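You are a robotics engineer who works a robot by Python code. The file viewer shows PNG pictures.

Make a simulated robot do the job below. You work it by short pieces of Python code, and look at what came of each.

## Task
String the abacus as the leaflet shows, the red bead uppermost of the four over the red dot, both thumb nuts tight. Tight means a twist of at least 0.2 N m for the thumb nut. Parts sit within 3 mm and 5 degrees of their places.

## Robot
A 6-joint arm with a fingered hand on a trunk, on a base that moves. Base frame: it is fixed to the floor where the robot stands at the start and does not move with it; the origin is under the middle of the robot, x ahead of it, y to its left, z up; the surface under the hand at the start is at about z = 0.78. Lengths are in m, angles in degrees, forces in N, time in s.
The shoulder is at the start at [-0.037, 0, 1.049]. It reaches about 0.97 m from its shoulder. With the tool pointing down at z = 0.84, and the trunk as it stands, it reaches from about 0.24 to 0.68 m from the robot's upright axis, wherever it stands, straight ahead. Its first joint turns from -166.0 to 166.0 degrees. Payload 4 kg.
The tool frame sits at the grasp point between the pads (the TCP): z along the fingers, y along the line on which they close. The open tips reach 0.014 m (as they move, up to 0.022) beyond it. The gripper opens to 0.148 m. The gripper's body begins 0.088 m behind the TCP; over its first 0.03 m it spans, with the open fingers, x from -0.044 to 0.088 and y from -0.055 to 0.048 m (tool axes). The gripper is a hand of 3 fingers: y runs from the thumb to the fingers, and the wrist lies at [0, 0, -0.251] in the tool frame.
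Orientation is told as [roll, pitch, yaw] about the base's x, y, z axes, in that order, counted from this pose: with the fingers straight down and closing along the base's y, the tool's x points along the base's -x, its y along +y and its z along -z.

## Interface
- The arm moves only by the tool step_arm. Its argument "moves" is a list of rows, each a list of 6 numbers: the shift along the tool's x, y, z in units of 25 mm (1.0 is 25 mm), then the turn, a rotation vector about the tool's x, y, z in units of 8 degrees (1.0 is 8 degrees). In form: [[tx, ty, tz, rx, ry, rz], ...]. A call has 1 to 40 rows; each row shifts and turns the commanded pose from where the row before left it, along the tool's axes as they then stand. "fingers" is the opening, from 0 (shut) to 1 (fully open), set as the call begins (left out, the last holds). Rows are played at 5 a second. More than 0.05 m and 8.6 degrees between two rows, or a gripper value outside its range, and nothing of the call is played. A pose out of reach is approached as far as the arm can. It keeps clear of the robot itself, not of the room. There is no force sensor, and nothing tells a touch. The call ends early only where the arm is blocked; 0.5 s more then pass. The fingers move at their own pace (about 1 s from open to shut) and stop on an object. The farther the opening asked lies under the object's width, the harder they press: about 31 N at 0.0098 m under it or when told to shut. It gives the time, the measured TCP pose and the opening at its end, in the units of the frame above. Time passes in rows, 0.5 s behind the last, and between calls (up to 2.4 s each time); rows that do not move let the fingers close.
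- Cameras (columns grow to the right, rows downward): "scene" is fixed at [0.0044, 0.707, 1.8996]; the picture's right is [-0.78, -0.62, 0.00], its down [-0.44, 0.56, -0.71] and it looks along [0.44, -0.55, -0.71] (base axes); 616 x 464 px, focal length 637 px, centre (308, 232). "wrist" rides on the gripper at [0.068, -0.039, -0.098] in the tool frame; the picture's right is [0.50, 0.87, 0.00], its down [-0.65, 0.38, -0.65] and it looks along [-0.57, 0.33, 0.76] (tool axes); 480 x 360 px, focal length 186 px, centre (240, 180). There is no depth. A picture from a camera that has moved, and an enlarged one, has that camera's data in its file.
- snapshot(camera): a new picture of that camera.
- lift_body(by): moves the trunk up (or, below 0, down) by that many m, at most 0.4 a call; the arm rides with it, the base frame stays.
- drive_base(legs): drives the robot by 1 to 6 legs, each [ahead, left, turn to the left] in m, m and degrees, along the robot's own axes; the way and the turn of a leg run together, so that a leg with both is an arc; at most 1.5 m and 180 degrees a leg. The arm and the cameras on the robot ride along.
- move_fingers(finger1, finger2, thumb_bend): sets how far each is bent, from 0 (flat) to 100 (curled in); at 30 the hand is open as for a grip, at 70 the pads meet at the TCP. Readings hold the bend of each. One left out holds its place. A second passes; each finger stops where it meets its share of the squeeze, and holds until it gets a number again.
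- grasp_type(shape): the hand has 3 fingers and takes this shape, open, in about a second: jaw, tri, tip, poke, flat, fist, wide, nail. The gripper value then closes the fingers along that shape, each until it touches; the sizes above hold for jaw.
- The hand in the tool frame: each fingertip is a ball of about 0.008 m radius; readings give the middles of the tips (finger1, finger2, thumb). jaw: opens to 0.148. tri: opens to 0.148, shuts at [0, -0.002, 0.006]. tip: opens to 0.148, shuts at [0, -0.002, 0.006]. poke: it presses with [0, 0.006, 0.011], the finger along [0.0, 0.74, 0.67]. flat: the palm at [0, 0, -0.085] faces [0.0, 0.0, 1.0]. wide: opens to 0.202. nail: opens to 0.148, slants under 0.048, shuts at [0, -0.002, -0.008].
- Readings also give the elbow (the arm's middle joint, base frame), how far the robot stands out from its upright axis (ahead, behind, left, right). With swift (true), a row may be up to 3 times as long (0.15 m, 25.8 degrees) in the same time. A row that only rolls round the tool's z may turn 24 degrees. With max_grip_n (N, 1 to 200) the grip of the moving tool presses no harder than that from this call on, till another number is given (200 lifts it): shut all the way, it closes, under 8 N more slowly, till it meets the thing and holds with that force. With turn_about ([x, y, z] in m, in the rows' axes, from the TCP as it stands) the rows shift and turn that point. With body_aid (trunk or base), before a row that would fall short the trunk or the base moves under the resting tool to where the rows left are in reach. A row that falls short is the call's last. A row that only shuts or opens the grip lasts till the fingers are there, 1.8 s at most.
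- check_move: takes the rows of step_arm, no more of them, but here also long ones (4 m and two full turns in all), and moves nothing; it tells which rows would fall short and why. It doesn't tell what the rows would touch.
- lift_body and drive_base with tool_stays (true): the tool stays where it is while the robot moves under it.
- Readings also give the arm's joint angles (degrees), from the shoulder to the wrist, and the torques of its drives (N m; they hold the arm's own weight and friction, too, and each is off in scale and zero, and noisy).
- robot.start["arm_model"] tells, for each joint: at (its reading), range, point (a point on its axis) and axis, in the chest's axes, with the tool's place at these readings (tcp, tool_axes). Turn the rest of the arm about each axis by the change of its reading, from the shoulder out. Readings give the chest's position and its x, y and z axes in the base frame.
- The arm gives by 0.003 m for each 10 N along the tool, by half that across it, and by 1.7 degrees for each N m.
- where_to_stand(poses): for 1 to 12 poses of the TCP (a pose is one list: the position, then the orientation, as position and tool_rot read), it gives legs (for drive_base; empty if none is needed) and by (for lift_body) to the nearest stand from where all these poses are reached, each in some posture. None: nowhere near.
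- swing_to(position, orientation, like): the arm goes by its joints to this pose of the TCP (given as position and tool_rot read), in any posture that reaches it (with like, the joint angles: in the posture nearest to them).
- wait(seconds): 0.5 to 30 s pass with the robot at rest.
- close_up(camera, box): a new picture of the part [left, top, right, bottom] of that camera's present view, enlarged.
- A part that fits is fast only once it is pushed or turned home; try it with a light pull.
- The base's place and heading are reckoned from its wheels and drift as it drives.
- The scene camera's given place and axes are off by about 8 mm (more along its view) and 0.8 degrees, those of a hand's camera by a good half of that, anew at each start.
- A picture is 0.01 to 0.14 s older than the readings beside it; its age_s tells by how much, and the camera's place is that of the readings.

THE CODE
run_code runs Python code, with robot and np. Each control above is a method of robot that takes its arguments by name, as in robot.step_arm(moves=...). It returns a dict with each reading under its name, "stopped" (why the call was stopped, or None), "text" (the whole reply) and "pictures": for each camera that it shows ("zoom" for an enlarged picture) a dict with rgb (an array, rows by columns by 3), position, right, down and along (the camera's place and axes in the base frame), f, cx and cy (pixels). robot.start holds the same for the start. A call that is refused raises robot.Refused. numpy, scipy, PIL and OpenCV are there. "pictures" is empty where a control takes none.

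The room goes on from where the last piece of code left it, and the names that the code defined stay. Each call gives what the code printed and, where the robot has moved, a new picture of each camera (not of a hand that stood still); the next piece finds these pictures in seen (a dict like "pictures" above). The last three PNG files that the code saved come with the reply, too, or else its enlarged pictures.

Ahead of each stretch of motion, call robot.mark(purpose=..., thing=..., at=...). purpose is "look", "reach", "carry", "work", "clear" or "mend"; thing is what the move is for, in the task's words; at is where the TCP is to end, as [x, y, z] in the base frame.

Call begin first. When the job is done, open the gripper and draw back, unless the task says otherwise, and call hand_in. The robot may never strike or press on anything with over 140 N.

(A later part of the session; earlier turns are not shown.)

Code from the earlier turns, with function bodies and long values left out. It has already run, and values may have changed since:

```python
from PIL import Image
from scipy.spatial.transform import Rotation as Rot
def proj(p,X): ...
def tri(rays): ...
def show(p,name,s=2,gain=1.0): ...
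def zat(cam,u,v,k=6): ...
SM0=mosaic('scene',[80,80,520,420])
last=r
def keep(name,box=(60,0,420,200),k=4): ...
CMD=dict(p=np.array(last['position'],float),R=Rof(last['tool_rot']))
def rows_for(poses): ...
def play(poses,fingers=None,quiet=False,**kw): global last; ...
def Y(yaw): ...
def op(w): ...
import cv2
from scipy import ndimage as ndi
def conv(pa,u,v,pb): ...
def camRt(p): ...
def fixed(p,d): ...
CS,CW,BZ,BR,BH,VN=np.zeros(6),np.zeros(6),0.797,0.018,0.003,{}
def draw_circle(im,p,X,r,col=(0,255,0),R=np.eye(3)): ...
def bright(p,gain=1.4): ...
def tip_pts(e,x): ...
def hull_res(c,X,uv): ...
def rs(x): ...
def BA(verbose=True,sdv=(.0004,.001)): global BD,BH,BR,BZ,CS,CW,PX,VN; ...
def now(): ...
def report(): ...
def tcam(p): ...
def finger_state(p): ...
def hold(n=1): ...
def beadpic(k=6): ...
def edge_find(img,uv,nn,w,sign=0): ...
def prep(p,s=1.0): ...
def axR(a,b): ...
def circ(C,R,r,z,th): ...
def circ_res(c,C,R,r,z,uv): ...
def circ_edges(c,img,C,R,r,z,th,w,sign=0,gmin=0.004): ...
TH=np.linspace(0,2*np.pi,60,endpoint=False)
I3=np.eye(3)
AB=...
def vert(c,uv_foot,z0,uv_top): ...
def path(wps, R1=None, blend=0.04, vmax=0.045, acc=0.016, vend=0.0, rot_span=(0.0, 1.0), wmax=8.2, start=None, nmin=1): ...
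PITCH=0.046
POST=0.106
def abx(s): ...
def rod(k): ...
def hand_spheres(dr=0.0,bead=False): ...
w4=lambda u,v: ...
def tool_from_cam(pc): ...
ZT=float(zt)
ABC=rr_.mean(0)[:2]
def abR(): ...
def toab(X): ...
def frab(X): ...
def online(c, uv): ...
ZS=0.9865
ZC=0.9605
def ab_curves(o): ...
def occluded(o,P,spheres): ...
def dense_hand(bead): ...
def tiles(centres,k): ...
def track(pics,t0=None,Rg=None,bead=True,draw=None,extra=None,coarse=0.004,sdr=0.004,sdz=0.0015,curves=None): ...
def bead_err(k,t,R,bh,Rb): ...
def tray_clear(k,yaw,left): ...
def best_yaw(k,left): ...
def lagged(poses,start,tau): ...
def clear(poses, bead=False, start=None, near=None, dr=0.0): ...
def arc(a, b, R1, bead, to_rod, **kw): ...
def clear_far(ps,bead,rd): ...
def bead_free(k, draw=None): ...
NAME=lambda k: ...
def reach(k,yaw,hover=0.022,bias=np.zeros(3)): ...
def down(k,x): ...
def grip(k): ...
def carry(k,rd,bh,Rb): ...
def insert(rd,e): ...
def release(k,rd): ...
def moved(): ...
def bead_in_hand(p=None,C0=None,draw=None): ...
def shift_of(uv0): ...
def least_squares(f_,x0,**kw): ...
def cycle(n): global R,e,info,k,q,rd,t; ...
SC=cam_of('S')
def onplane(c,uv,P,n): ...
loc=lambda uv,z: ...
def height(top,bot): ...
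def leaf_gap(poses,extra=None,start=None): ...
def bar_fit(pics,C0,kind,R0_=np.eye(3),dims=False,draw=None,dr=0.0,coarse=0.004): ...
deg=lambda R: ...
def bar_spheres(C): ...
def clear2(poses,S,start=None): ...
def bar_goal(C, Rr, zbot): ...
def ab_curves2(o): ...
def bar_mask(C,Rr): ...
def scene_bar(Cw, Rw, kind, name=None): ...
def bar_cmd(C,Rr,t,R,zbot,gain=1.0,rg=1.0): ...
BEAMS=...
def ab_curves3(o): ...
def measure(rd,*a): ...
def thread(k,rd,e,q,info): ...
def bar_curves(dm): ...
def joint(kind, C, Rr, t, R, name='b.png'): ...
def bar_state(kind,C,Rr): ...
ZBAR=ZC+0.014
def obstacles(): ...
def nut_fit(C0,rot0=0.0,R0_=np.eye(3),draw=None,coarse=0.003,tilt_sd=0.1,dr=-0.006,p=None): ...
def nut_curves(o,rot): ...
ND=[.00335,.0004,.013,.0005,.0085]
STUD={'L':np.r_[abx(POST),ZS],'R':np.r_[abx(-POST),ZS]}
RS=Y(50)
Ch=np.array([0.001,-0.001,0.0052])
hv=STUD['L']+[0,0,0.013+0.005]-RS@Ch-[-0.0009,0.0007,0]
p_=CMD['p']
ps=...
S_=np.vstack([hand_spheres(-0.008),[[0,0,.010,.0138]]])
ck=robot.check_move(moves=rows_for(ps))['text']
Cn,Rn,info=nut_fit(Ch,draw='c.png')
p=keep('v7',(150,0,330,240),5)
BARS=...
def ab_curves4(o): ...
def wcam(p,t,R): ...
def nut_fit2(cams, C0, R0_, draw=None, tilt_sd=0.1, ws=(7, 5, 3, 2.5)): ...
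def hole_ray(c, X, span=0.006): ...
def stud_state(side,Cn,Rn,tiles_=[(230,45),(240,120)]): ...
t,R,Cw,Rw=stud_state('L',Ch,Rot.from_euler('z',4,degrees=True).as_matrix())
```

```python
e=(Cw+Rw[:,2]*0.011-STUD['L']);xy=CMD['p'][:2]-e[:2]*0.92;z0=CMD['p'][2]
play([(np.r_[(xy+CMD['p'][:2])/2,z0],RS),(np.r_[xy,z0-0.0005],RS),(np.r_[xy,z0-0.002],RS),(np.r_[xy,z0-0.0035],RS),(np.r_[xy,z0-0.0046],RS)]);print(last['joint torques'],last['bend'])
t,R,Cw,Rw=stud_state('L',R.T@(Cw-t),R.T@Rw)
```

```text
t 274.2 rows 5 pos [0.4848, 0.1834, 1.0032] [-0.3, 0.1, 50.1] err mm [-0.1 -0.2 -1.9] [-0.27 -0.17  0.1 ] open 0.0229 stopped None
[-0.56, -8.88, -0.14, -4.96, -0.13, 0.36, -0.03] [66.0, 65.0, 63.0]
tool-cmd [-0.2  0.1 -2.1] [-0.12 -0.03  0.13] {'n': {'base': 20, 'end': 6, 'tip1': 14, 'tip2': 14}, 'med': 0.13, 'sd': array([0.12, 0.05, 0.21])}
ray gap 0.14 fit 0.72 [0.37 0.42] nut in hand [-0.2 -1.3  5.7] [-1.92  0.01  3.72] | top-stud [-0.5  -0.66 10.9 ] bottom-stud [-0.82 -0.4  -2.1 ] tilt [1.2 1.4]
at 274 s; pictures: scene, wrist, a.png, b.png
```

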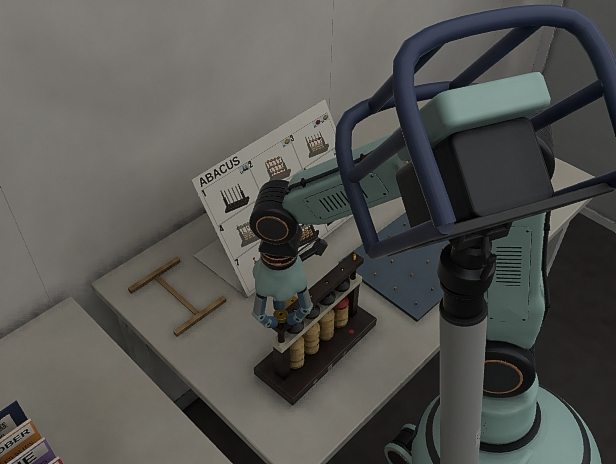

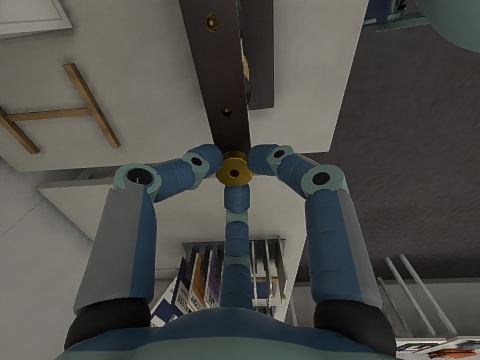

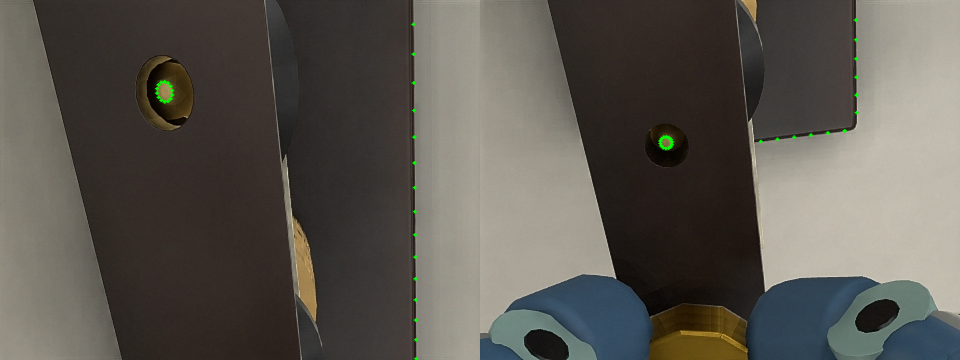

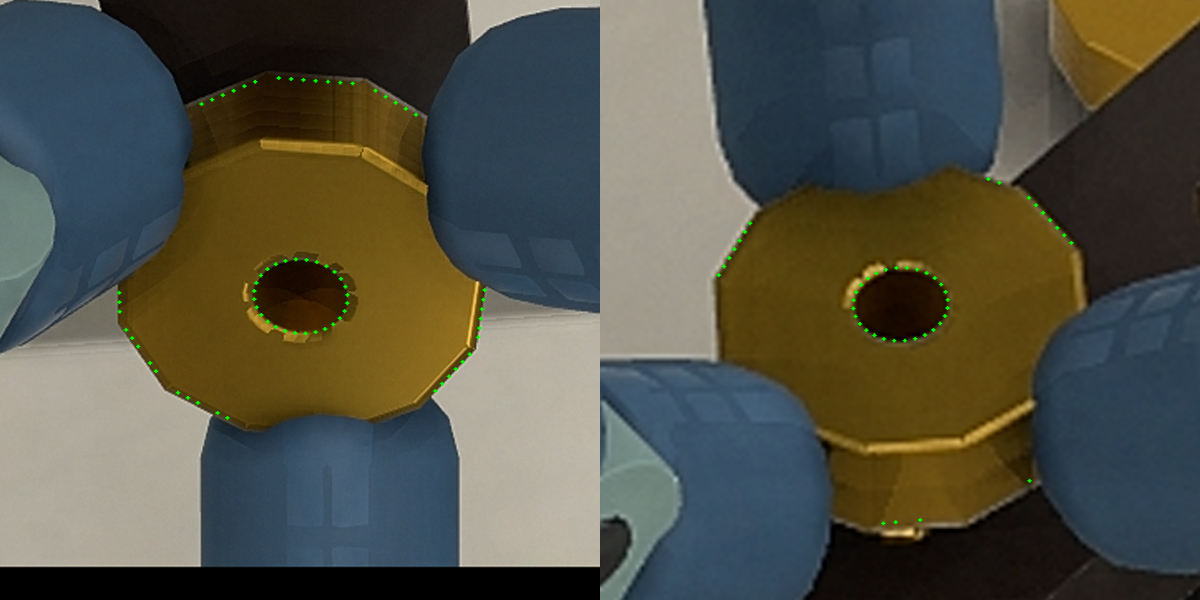

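```python
def turn_poses(ang,dz,ecc,step=22.0,pre=np.zeros(3)):
    # clockwise (from above) by ang about the vertical through the tool point ecc
    n=int(np.ceil(abs(ang)/step));ax=CMD['p']+CMD['R']@ecc;out=[]
    for j in range(1,n+1):
        Rj=Rot.from_euler('z',-ang*j/n,degrees=True).as_matrix()@CMD['R'];out.append((ax+pre*min(1,j/2)+[0,0,dz*j/n]-Rj@ecc,Rj))
    return out
ecc=R.T@(Cw+Rw[:,2]*0.008-t);ecc[2]=0;print(ecc)
ps=turn_poses(270,-0.0012,ecc,step=18,pre=np.array([0.0006,0.00045,0]))
print(robot.check_move(moves=rows_for(ps))['text'].split('\n')[0])
robot.mark(purpose='work',thing='screw the left thumb nut down',at=list(map(float,ps[-1][0])))
try: play(ps);print(last['joint angles'],last['joint torques'],last['bend'])
except robot.Refused as ex: print('refused',ex)
```

```text
[-0.0003 -0.001   0.    ]
every row is in reach
t 277.6 rows 15 pos [0.4864, 0.1822, 1.0009] [0.2, 0.3, 140.0] err mm [ 0.4 -0.4 -3. ] [-0.35 -0.1  -0.  ] open 0.0224 stopped None
[-25.7, -5.3, 0.0, 121.0, -5.9, 55.2, 158.8] [-1.44, -9.78, -0.02, -5.82, -0.01, -0.18, -0.02] [65.0, 65.0, 63.0]
at 278 s; pictures: scene, wrist
```

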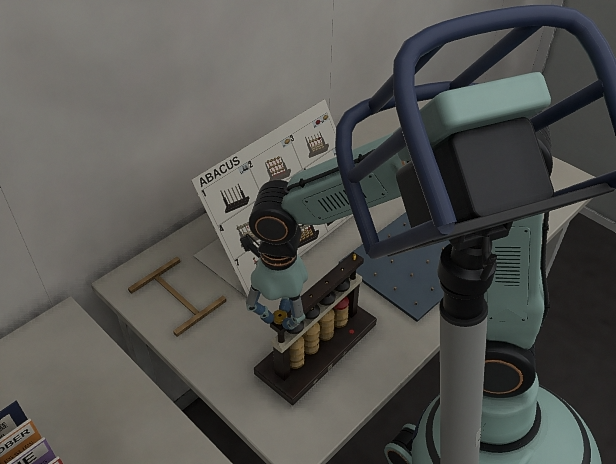

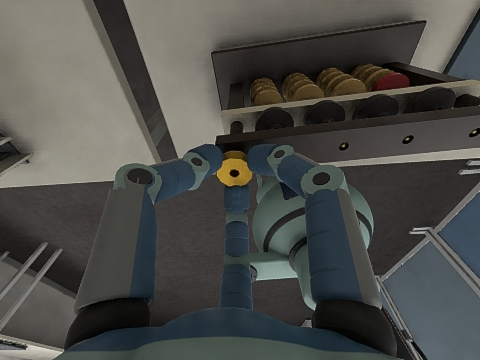

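```python
Chand,Rhand=R.T@(Cw-t),R.T@Rw
t,R,Cw,Rw=stud_state('L',Chand,Rhand,tiles_=[(250,55),(360,50),(370,140),(250,125)]);print(moved())
Image.fromarray(bright(zat('scene',280,315,6),1.5)).resize((1232,928),Image.LANCZOS).save('c.png')
```

```text
tool-cmd [ 3.4 -0.6 -0.6] [-0.02 -0.01  0.05] {'n': {'end': 21, 'tip2': 8, 'tip3': 7}, 'med': 0.34, 'sd': array([0.28, 0.16, 0.18])}
ray gap 0.06 fit 0.67 [0.4  0.31] nut in hand [-2.9 -0.1  9.5] [-3.38  0.93  3.89] | top-stud [0.88 0.22 7.32] bottom-stud [ 0.53 -0.5  -5.66] tilt [-3.2  1.6]
[(0, 0, 1.0), (0, 0, 1.0), (0, 0, 1.0), (0, 0, 0.99)]
at 278 s; pictures: a.png, b.png, c.png
```

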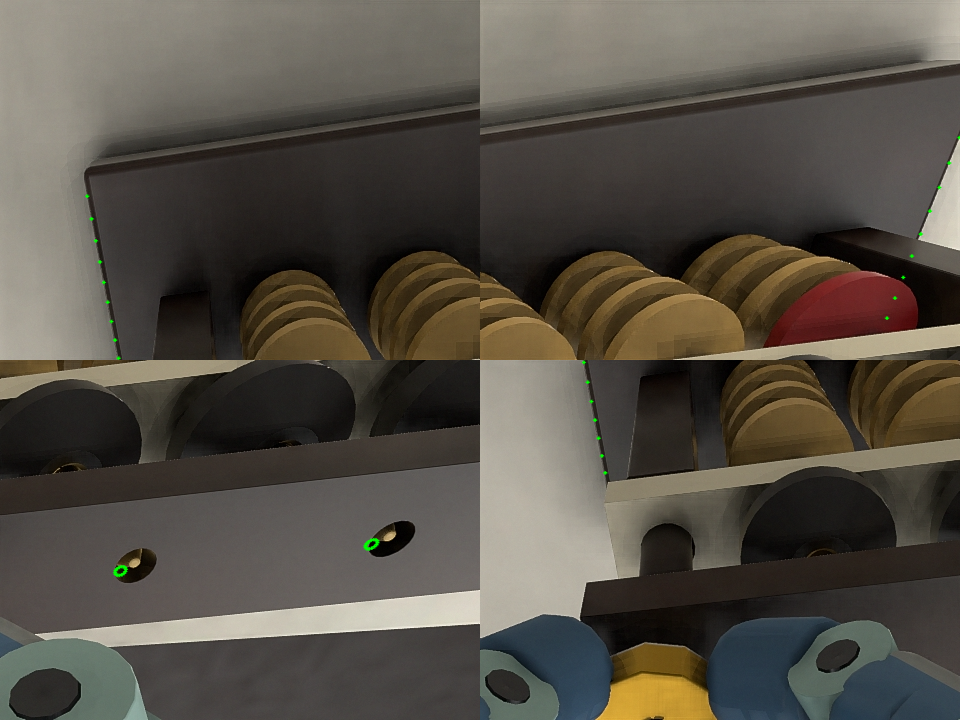

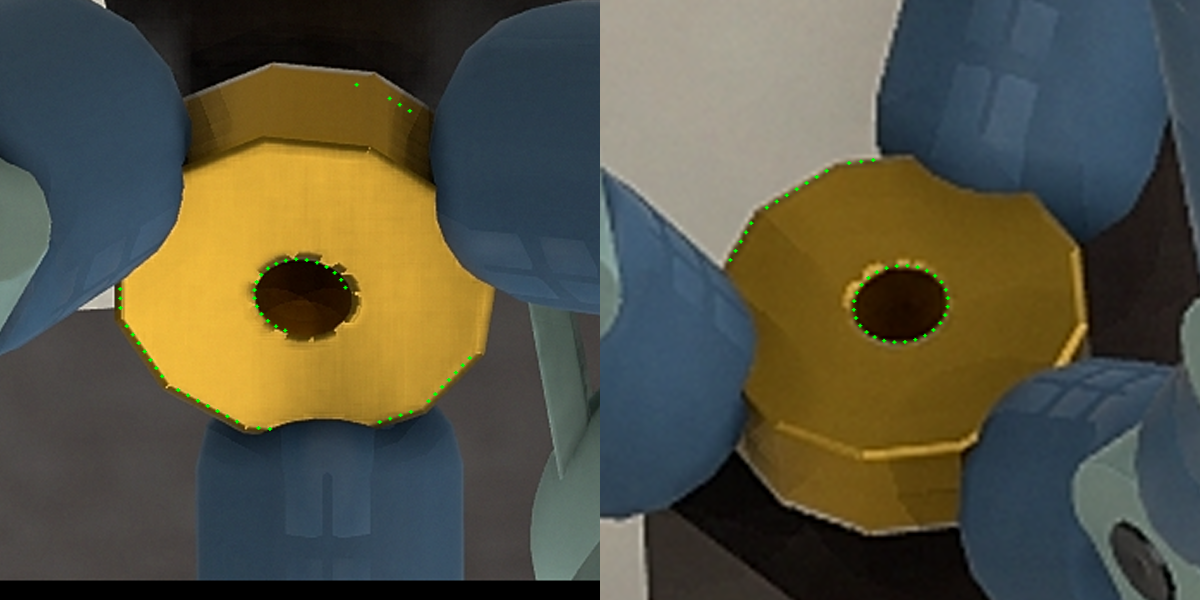

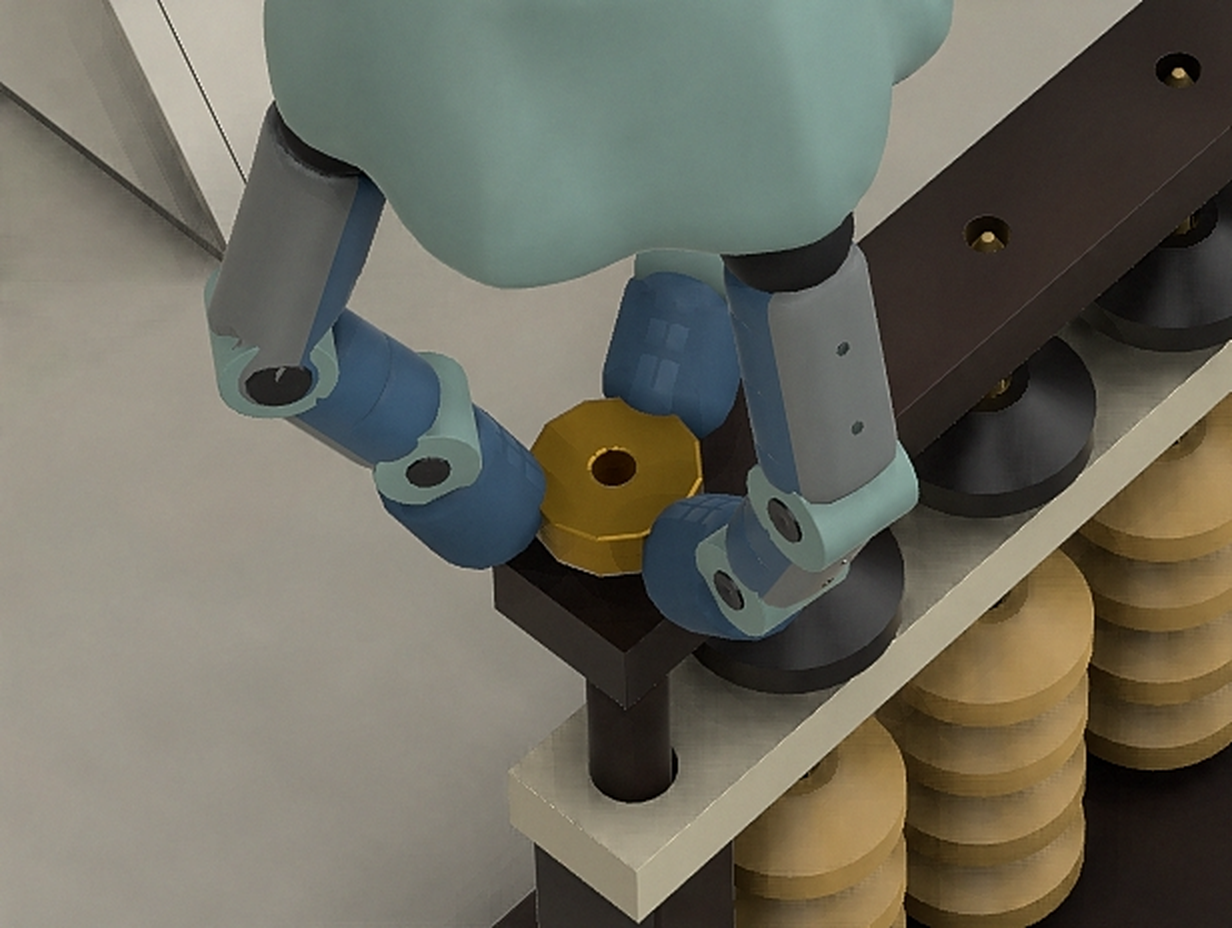

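```python
def hole_fine(c,X,span=0.005):
    o,d=hole_ray(c,X,span);Y_=o+d*np.linalg.norm(X-o);img=prep(c,0.9);x=np.zeros(2);ppm=c['f']/np.linalg.norm(X-o)/1000
    for w in(0.7,0.45):
        e_=circ_edges(c,img,Y_+c['right']*x[0]+c['down']*x[1],I3,ND[0],0,TH,max(2,w*ppm),sign=1,gmin=.01)
        s=least_squares(lambda x:circ_res(c,Y_+c['right']*x[0]+c['down']*x[1],I3,ND[0],0,e_),x,x_scale=.001,loss='cauchy',f_scale=.5);x=s.x
    d=Y_+c['right']*x[0]+c['down']*x[1]-o;return o,d/np.linalg.norm(d),float((np.abs(s.fun)<max(.8,.12*ppm)).sum()/len(TH))
def nut_height(side,zg,name=None):
    X=np.r_[STUD[side][:2],zg];uv=proj(SC,X)/6+80;c=fixed(zat('scene',uv[0],uv[1],6),CS);o,d,q=hole_fine(c,X,.004)
    P=o+d*((X-o)[:2]@d[:2])/(d[:2]@d[:2])
    if name:
        im=bright(c,1.5);draw_circle(im,c,P,ND[0]);Image.fromarray(im[82:382,108:508]).resize((1000,750),Image.LANCZOS).save(name)
    return P[2]+ND[1],np.cross(np.r_[d[:2],0]/np.linalg.norm(d[:2]),P-X)[2],q
def nut_in_hand_xy(zt,name=None):
    c=tcam(zat('wrist',235,168,6));o,d,q=hole_fine(c,np.array([0,0,zt]),.0045);P=o+d*(zt+ND[1]-o[2])/d[2]
    if name:
        im=bright(c,1.5);draw_circle(im,c,P,ND[0]);Image.fromarray(im).save(name)
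    return P,q
z,lat,q=nut_height('L',0.996,'a.png');print('top z',z,'gap to bar',z-0.013-ZBAR,lat,q);print(nut_in_hand_xy(0.0057,'b.png'),Chand,now()[0],CMD['p'])
```

```text
top z 0.9943141813111395 gap to bar 0.006814181311139422 0.0008452777231817076 0.9833333333333333
(array([-0.0002, -0.0012,  0.0061]), 0.75) [-0.0002 -0.0013  0.0057] [0.4861 0.1827 1.002 ] [0.486  0.1826 1.0039]
at 278 s; pictures: a.png, b.png
```

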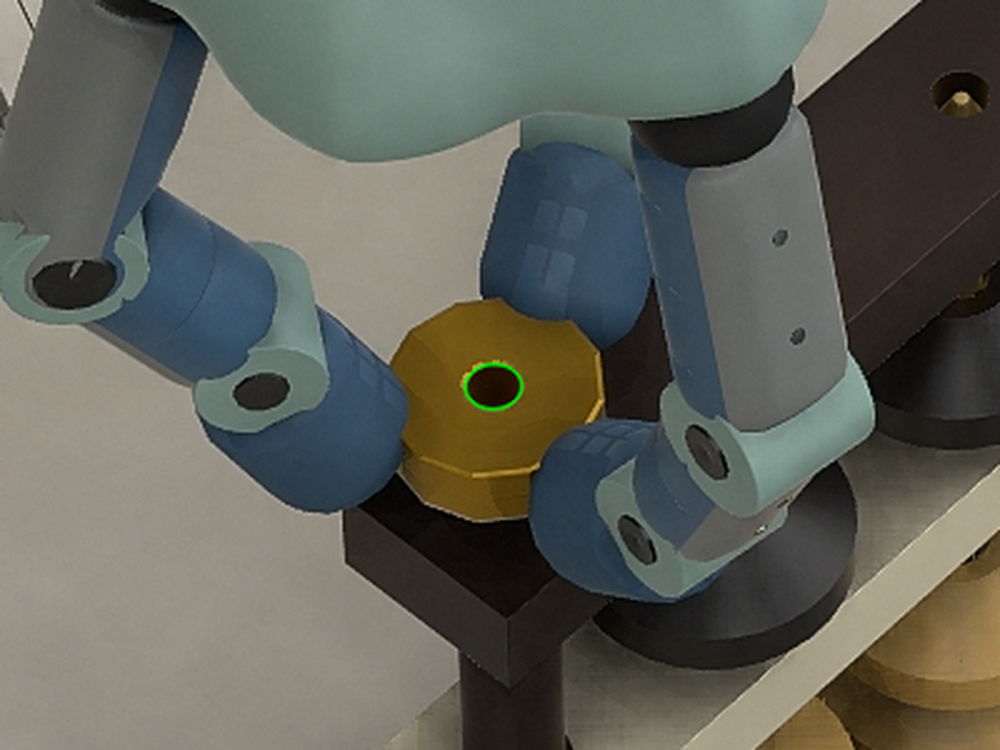

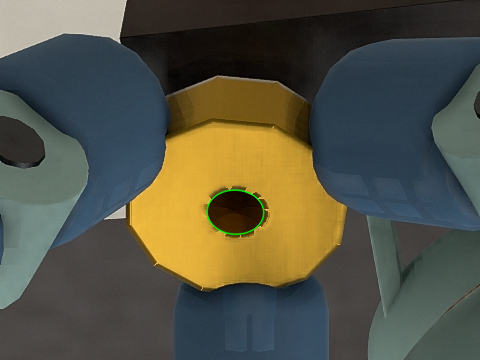

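```python
play(hold(),fingers=op(0.036));print(last['bend'],last['fingertips'])
z,lat,q=nut_height('L',0.995,'a.png');print('top z',z,'gap to bar',z-0.013-ZBAR,lat,q);print(nut_in_hand_xy(0.0065,'b.png'))
```

```text
t 278.6 rows 1 pos [0.4867, 0.1822, 1.0011] [0.2, 0.2, 140.2] err mm [ 0.7 -0.4 -2.8] [-0.28 -0.03  0.2 ] open 0.0362 stopped None
[60.0, 60.0, 60.0] [[0.021, 0.0139, 0.0061], [-0.0224, 0.0131, 0.0057], [-0.0009, -0.0262, 0.0065]]
top z 0.9918394185426244 gap to bar 0.004339418542624318 -3.103409654546575e-05 1.0
(array([ 0.0018, -0.001 ,  0.0069]), 0.65)
at 279 s; pictures: scene, wrist, a.png, b.png
```

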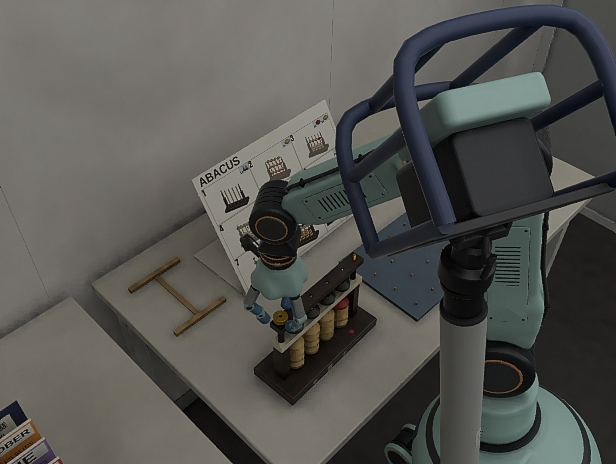

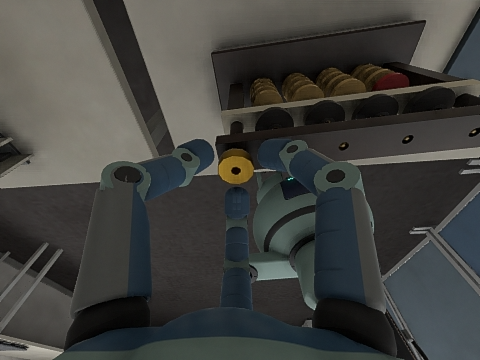

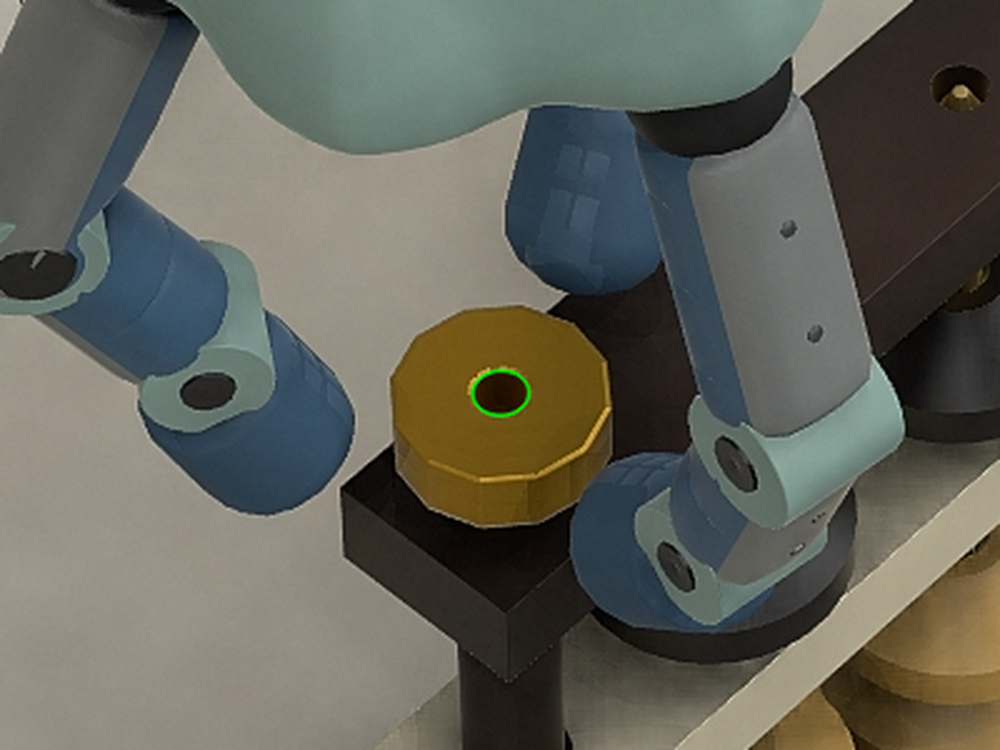

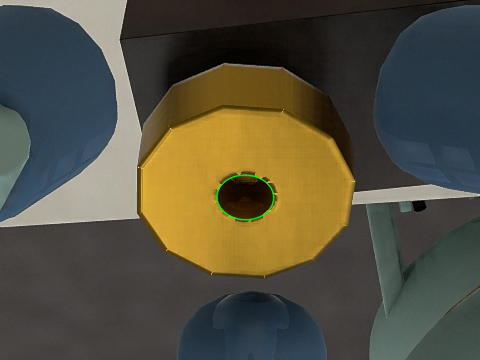

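```python
Cn,Rn,info=nut_fit(np.array([0,0,0.0102]),draw='b.png',tilt_sd=0.01);print(Cn,deg(Rn),info)
P_,q=nut_in_hand_xy(0.0102);print(P_,q)
t,R,info=track(tiles([(250,55),(360,50),(370,140),(250,125)],4),t0=CMD['p']+[0,0,-0.002],bead=True,curves=ab_curves4,sdr=0.003,coarse=0,draw='a.png');print(t-CMD['p'],info,R.T@(np.r_[STUD['L'][:2],z]-t))
```

```text
[ 0.0006 -0.0005  0.0091] [-0.14 -0.7   4.8 ] {'n': {'far': 35, 'hole': 11, 'near': 34}, 'med': 0.36, 'sd': array([0.11, 0.08, 0.21, 0.41, 0.5 , 0.68])}
[-0.0007  0.0003  0.0106] 0.65
[ 0.0008  0.0012 -0.0026] {'n': {'end': 19, 'tip2': 14, 'tip3': 14}, 'med': 0.26, 'sd': array([0.34, 0.16, 0.14])} [-0.0003  0.0004  0.0095]
at 279 s; pictures: b.png, a.png
```

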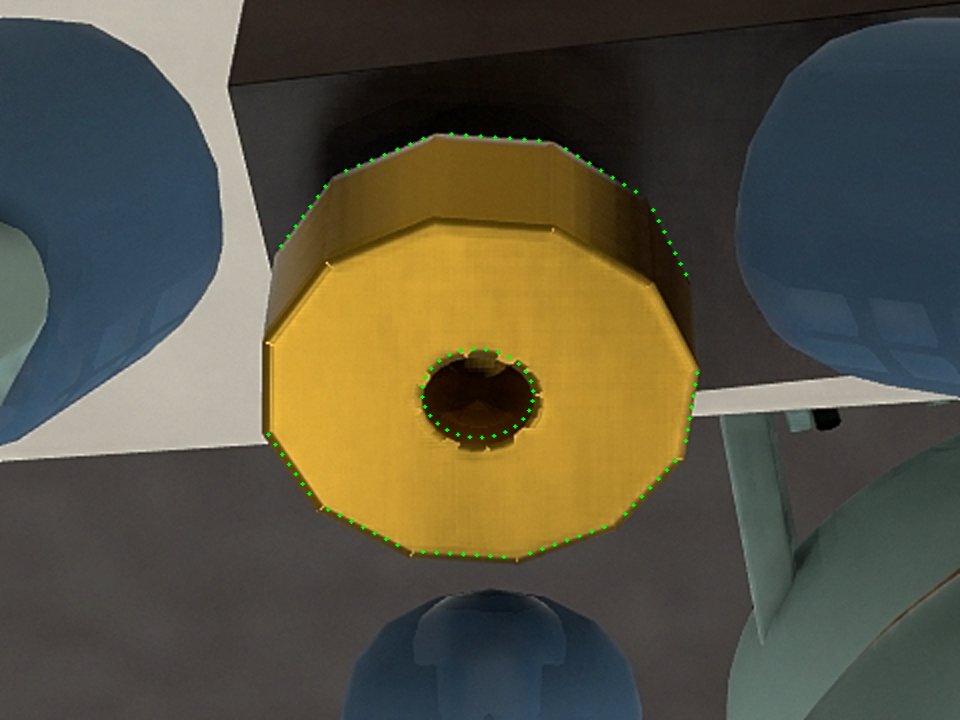

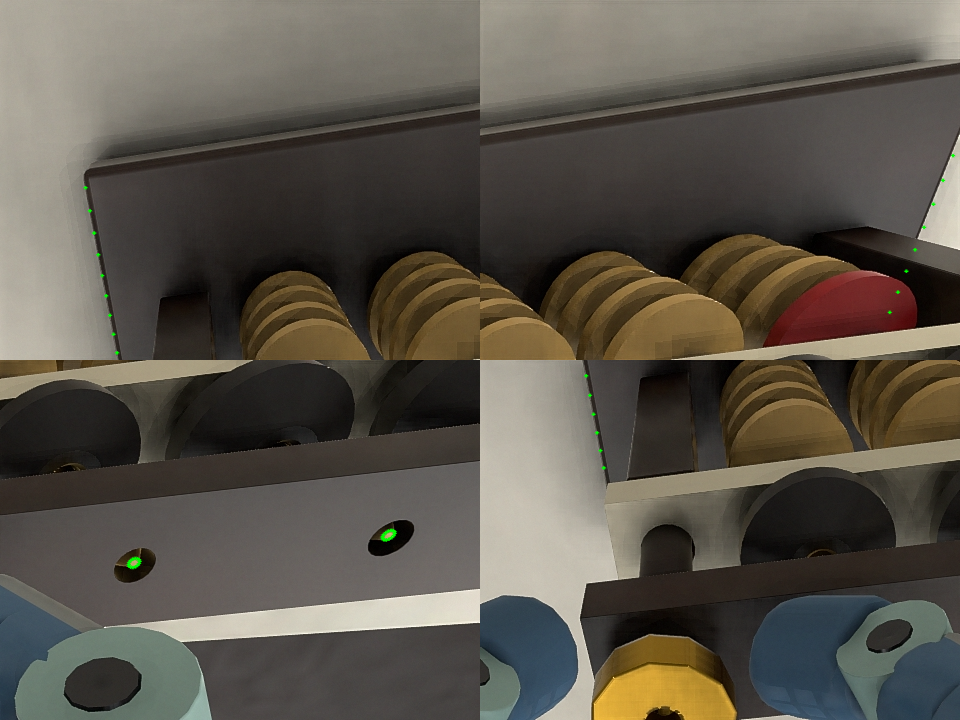

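```python
def spin(ang,d=np.zeros(3),step=23.5,ease=True):
    # turn about the tool's own z (clockwise from above for ang>0), shifting by d in all
    n=int(np.ceil(abs(ang)/step))+(1 if ease and abs(ang)>60 else 0);w=np.ones(n)
    if ease and abs(ang)>60: w[0]=w[-1]=0.5
    fr=np.cumsum(w)/w.sum();return [(CMD['p']+np.array(d)*u,Rot.from_euler('z',-ang*u,degrees=True).as_matrix()@CMD['R']) for u in fr]
robot.mark(purpose='reach',thing='new grip on the left thumb nut',at=list(map(float,CMD['p']-[0,0,0.005])))
play(spin(-325.2,[0,0,-0.005]));print(last['joint angles'])
z0,lat,q=nut_height('L',0.992);print('top z',z0,lat,q,nut_in_hand_xy(0.0045))
robot.mark(purpose='work',thing='screw the left thumb nut down',at=list(map(float,CMD['p']-[0,0,0.001])))
play(hold(),fingers=0,max_grip_n=10);print(last['bend'],last['fingertips'],last['joint torques'])
z1,lat,q=nut_height('L',0.992,'a.png');print('top z',z1,lat,q,nut_in_hand_xy(0.0045,'b.png'))
```

```text
t 282.0 rows 15 pos [0.485, 0.1841, 0.9955] [0.0, 0.0, 105.4] err mm [-1.   1.5 -3.4] [0.  0.  0.2] open 0.0363 stopped None
[-25.5, -4.9, 0.0, 121.6, -5.4, 54.1, -167.1]
top z 0.9981964189695104 -0.0016294475326749818 0.11666666666666667 (array([-0.0006, -0.0003,  0.0049]), 0.8333333333333334)
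t 284.1 rows 1 pos [0.4853, 0.1839, 0.9955] [0.0, 0.0, 105.3] err mm [-0.7  1.3 -3.4] [0.  0.  0.1] open 0.023 stopped None
[65.0, 65.0, 64.0] [[0.0158, 0.0094, 0.0046], [-0.0143, 0.0089, 0.0057], [0.0002, -0.0202, 0.006]] [-0.6, -10.41, -0.38, -5.34, 0.01, 0.32, -0.05]
top z 0.9976807067492722 -0.002006415578458703 0.08333333333333333 (array([-0.0009,  0.0002,  0.0049]), 0.8333333333333334)
at 284 s; pictures: scene, wrist, a.png, b.png
```

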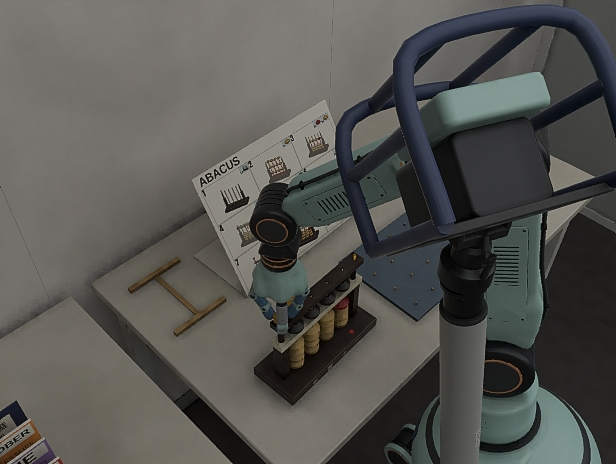

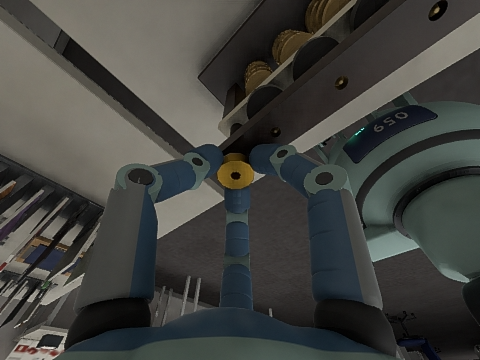

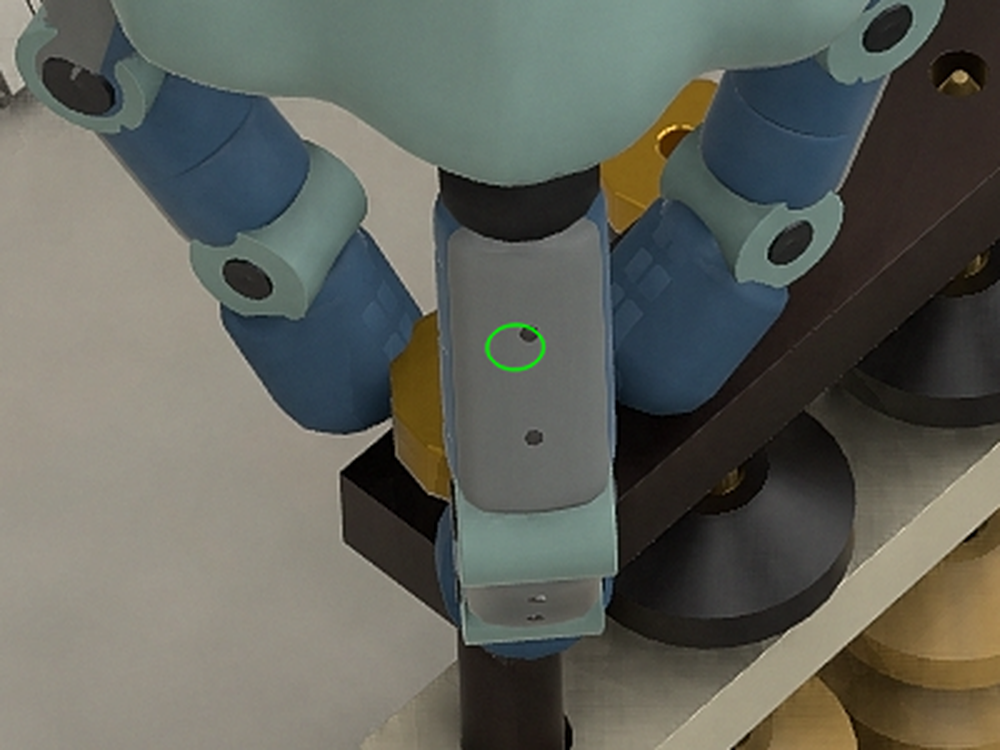

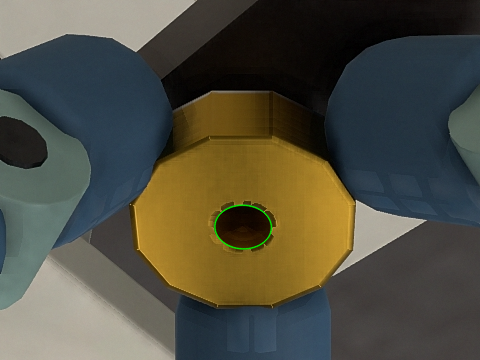

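```python
robot.mark(purpose='work',thing='left thumb nut',at=[float(x) for x in CMD['p']+[0,0,-0.001]])
r=play(spin(330,[0,0,-0.001]))
print(r['joint angles'],r['joint torques'],r['bend'],r['fingertips'])
print(nut_height('L',0.991,'a.png'))
print(nut_in_hand_xy(0.005,'b.png'))
print(moved())
```

```text
t 287.7 rows 16 pos [0.4838, 0.1816, 0.9941] [0.0, 0.2, 135.5] err mm [-2.2 -1.  -3.8] [-0.14 -0.14  0.3 ] open 0.023 stopped None
[-25.5, -5.1, 0.0, 122.0, -5.7, 53.9, 163.2] [-1.25, -10.43, -0.33, -6.71, 0.02, -0.21, 0.0] [65.0, 65.0, 63.0] [[0.0158, 0.0094, 0.0046], [-0.0144, 0.0077, 0.0053], [0.0002, -0.0202, 0.006]]
(np.float64(0.9896938738542453), np.float64(-0.0006769745391416334), 0.9833333333333333)
(array([-0.001 , -0.0003,  0.0054]), 0.6333333333333333)
[(2, 3, 0.99), (3, 2, 1.0), (0, 0, 1.0), (1, 0, 0.97)]
at 288 s; pictures: scene, wrist, a.png, b.png
```

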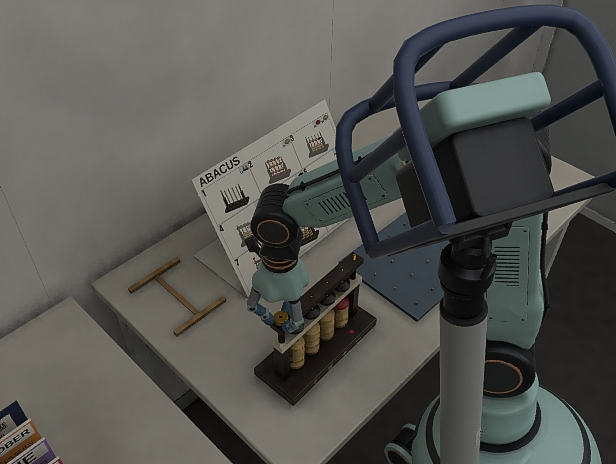

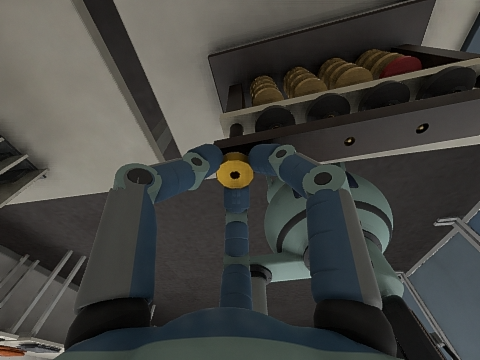

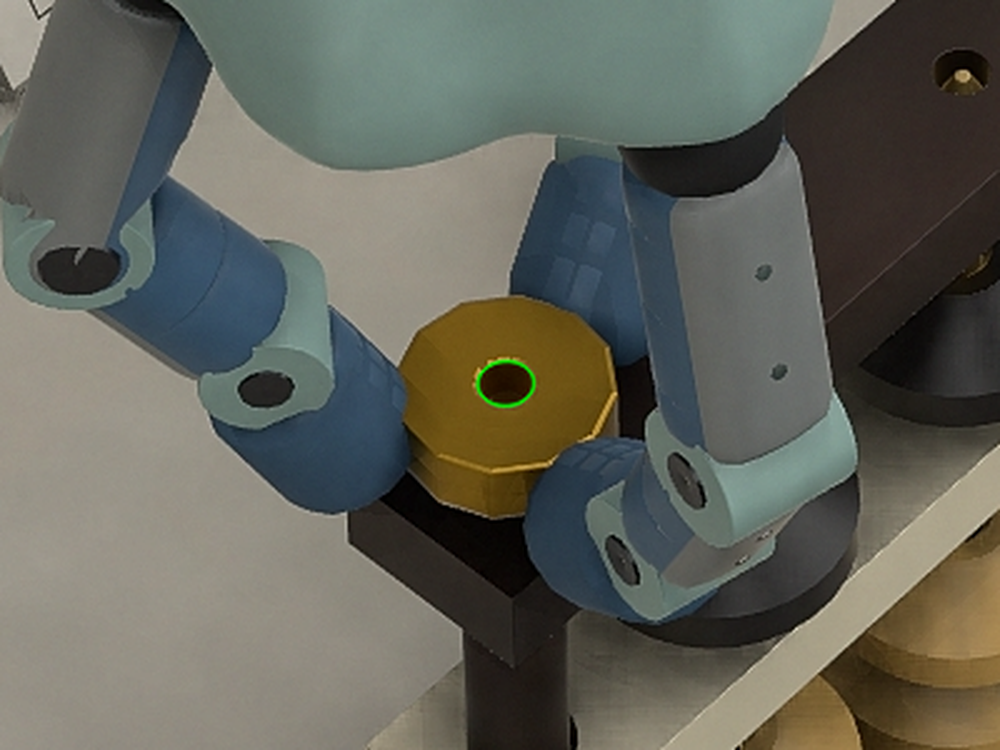

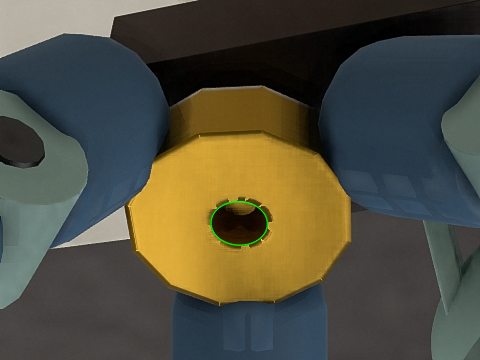

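```python
STUD0={k:v.copy() for k,v in STUD.items()}
def ab_shift(upd=True,verbose=True):
    S0=fixed(SM0,CS);obs=[]
    for uv,ks in(((275,385),('bBLt','bFLb','bFLt','bBLb')),((365,325),('bFRt','dot','bFRb'))):
        p=zat('scene',*uv,6)
        for kk in ks:
            u0,v0=[int(round(a)) for a in AB[kk]];u1,v1=conv(SM0,u0,v0,p)
            if not(45<u1<p['rgb'].shape[1]-45 and 45<v1<p['rgb'].shape[0]-45): continue
            a=np.log(SM0['rgb'][v0-20:v0+20,u0-20:u0+20].astype(np.float32).mean(2)+12)
            b=np.log(cv2.getRectSubPix(p['rgb'],(80,80),(u1-.5,v1-.5)).astype(np.float32).mean(2)+12)
            m=cv2.matchTemplate(b,a,cv2.TM_CCOEFF_NORMED);j,i_=np.unravel_index(m.argmax(),m.shape)
            if m.max()<.9 or not(0<j<40 and 0<i_<40): continue
            sub=lambda l,c,r:0.5*(l-r)/(l-2*c+r)
            du=i_-20+sub(*m[j,i_-1:i_+2]);dv=j-20+sub(*m[j-1:j+2,i_])
            z=0.7773 if kk.endswith('b') else 0.795
            def gp(u,v):
                d=S0['along']+S0['right']*(u-S0['cx'])/S0['f']+S0['down']*(v-S0['cy'])/S0['f'];return (S0['position']+d*(z-S0['position'][2])/d[2])[:2]
            obs.append((kk,gp(u0,v0),gp(u0+du,v0+dv)-gp(u0,v0)))
    A=np.vstack([[[1,0,-(P-ABC[:2])[1]],[0,1,(P-ABC[:2])[0]]] for _,P,_ in obs]);b=np.concatenate([d for _,_,d in obs]);x=np.linalg.lstsq(A,b,rcond=None)[0]
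    if verbose: print('abacus shift mm',np.round(x[:2]*1000,2),'turn deg',round(np.degrees(x[2]),2),'n',len(obs),'res',np.round(np.abs(A@x-b).max()*1000,2))
    if upd:
        for k in STUD0:
            q=STUD0[k][:2]-ABC[:2];STUD[k]=STUD0[k]+[x[0]-x[2]*q[1],x[1]+x[2]*q[0],0]
    return x
ab_shift();print(STUD)
print(nut_height('L',0.991))
print(nut_fit(np.array([0,0,0.005]),draw='a.png',tilt_sd=.004))
```

```text
abacus shift mm [-0.61  0.2 ] turn deg 0.29 n 7 res 0.06
{'L': array([0.4852, 0.1839, 0.9865]), 'R': array([ 0.4771, -0.028 ,  0.9865])}
(np.float64(0.990889352395089), np.float64(-1.8458188810595195e-05), 0.9833333333333333)
(array([ 0.0009, -0.0013,  0.0031]), array([[ 0.9982,  0.0598, -0.0007],
       [-0.0598,  0.9982,  0.0024],
       [ 0.0009, -0.0023,  1.    ]]), {'n': {'far': 28, 'hole': 12, 'near': 19}, 'med': 0.44, 'sd': array([0.13, 0.07, 0.2 , 0.34, 0.22, 0.82])})
at 288 s; pictures: a.png
```

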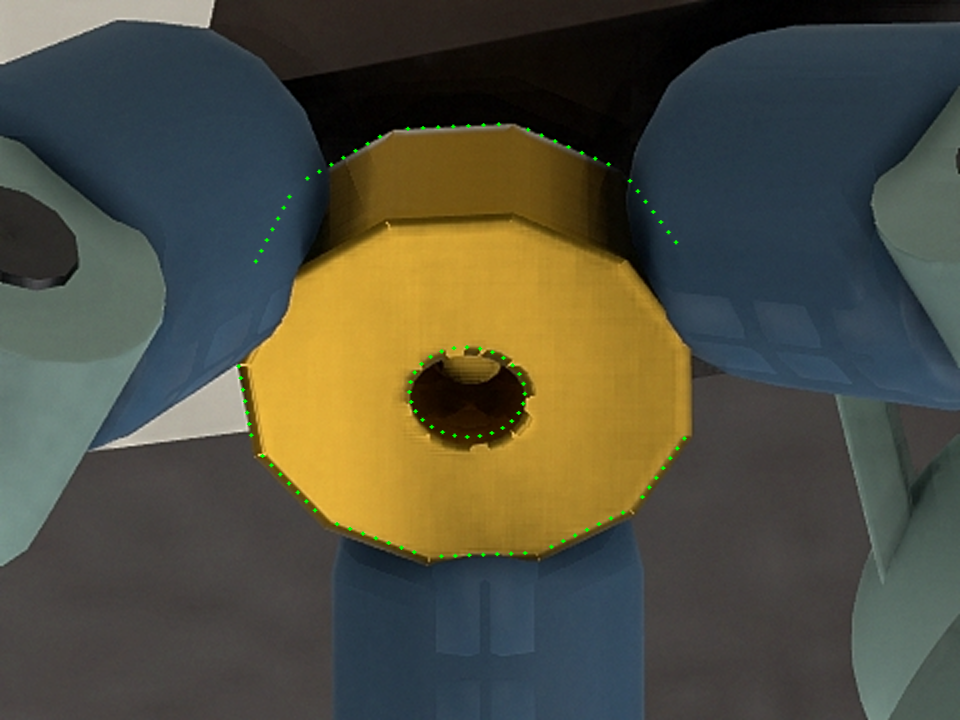

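```python
robot.mark(purpose='work',thing='left thumb nut',at=[float(x) for x in CMD['p']])
r=play(hold()+spin(-330),fingers=op(0.036))
print(r['joint angles'],r['joint torques'],r['bend'],r['fingertips'])
ab_shift()
C,Rn,inf=nut_fit(np.array([0,0,0.005]),draw='a.png',tilt_sd=.004);print(C,deg(Rn),inf)
print(nut_height('L',0.991,'b.png'))
```

```text
t 292.1 rows 17 pos [0.4848, 0.1827, 0.9948] [-0.2, 0.0, 105.7] err mm [-1.2  0.1 -3.1] [ 0.05 -0.19  0.5 ] open 0.0366 stopped None
[-25.5, -5.0, 0.0, 121.8, -5.5, 53.9, -167.1] [-0.74, -9.59, -0.26, -5.55, 0.03, -0.2, 0.01] [60.0, 61.0, 60.0] [[0.0242, 0.0127, 0.0063], [-0.022, 0.0122, 0.0053], [0.0004, -0.0259, 0.0061]]
abacus shift mm [-0.61  0.2 ] turn deg 0.29 n 7 res 0.06
[ 0.0002 -0.0004  0.0041] [-0.68 -0.7  -2.55] {'n': {'far': 36, 'hole': 13, 'near': 34}, 'med': 0.24, 'sd': array([0.12, 0.06, 0.2 , 0.51, 0.41, 0.65])}
(np.float64(0.9974950878528227), np.float64(-0.001976898144002995), 0.11666666666666667)
at 292 s; pictures: scene, wrist, a.png, b.png
```

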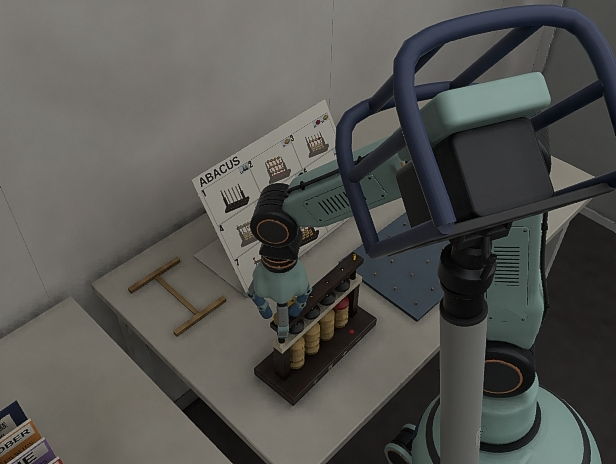

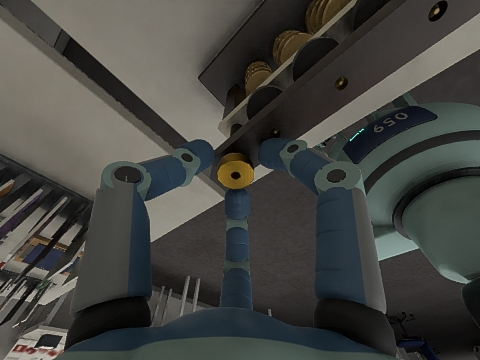

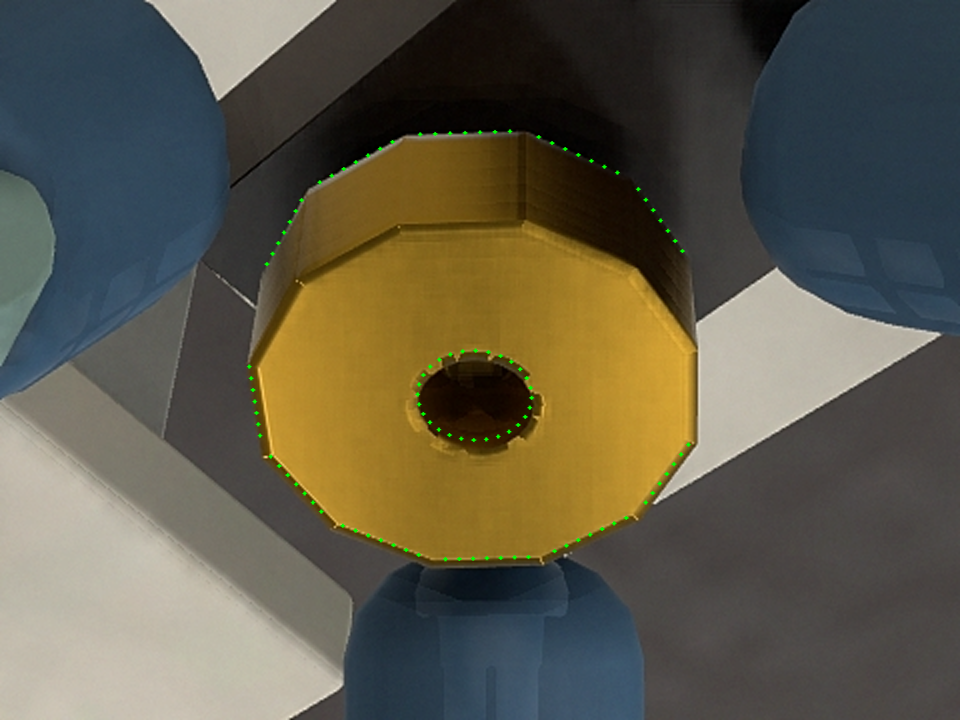

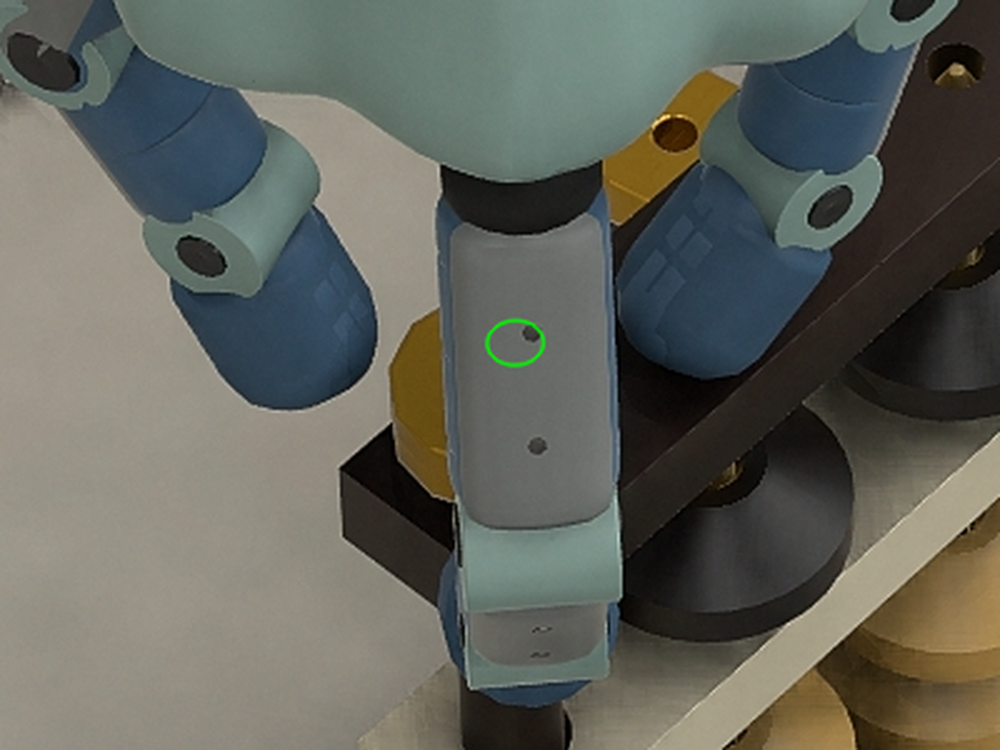

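```python
def stroke(side,ang=330,d=(0,0,0),grip=10,zg=0.990):
    r=play(hold()+spin(ang,np.array(d,float)),fingers=0,max_grip_n=grip)
    print(r['joint angles'],r['joint torques'],r['bend'])
    ab_shift();print('nut top, lateral, q',np.round(nut_height(side,zg,'b.png'),4))
    C,Rn,inf=nut_fit(np.array([0,0,0.005]),draw='a.png',tilt_sd=.004);print(np.round(C*1000,1),deg(Rn),inf)
    return r
def unwind(ang=330,d=(0,0,0),w=0.036):
    r=play(hold()+spin(-ang,np.array(d,float)),fingers=op(w))
    print(r['joint angles'],r['joint torques'],r['bend'])
    ab_shift();C,Rn,inf=nut_fit(np.array([0,0,0.005]),draw='a.png',tilt_sd=.004);print(np.round(C*1000,1),deg(Rn),inf)
    return r
r=stroke('L',330,(0,0,-0.0003))
```

```text
t 296.7 rows 17 pos [0.4857, 0.1813, 0.9939] [-0.2, 0.3, 135.2] err mm [-0.3 -1.3 -3.7] [-0.07 -0.35  0.  ] open 0.0213 stopped None
[-25.6, -5.0, 0.0, 122.0, -5.8, 53.6, 163.6] [-1.23, -9.64, -0.3, -4.41, 0.35, 0.69, 0.0] [65.0, 65.0, 64.0]
abacus shift mm [-0.62  0.2 ] turn deg 0.29 n 7 res 0.05
nut top, lateral, q [ 0.99   -0.0001  1.    ]
[ 0.1 -0.   3.3] [-0.14 -0.07 -4.92] {'n': {'far': 28, 'hole': 11, 'near': 18}, 'med': 0.45, 'sd': array([0.15, 0.07, 0.22, 0.36, 0.24, 0.85])}
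at 297 s; pictures: scene, wrist, b.png, a.png
```

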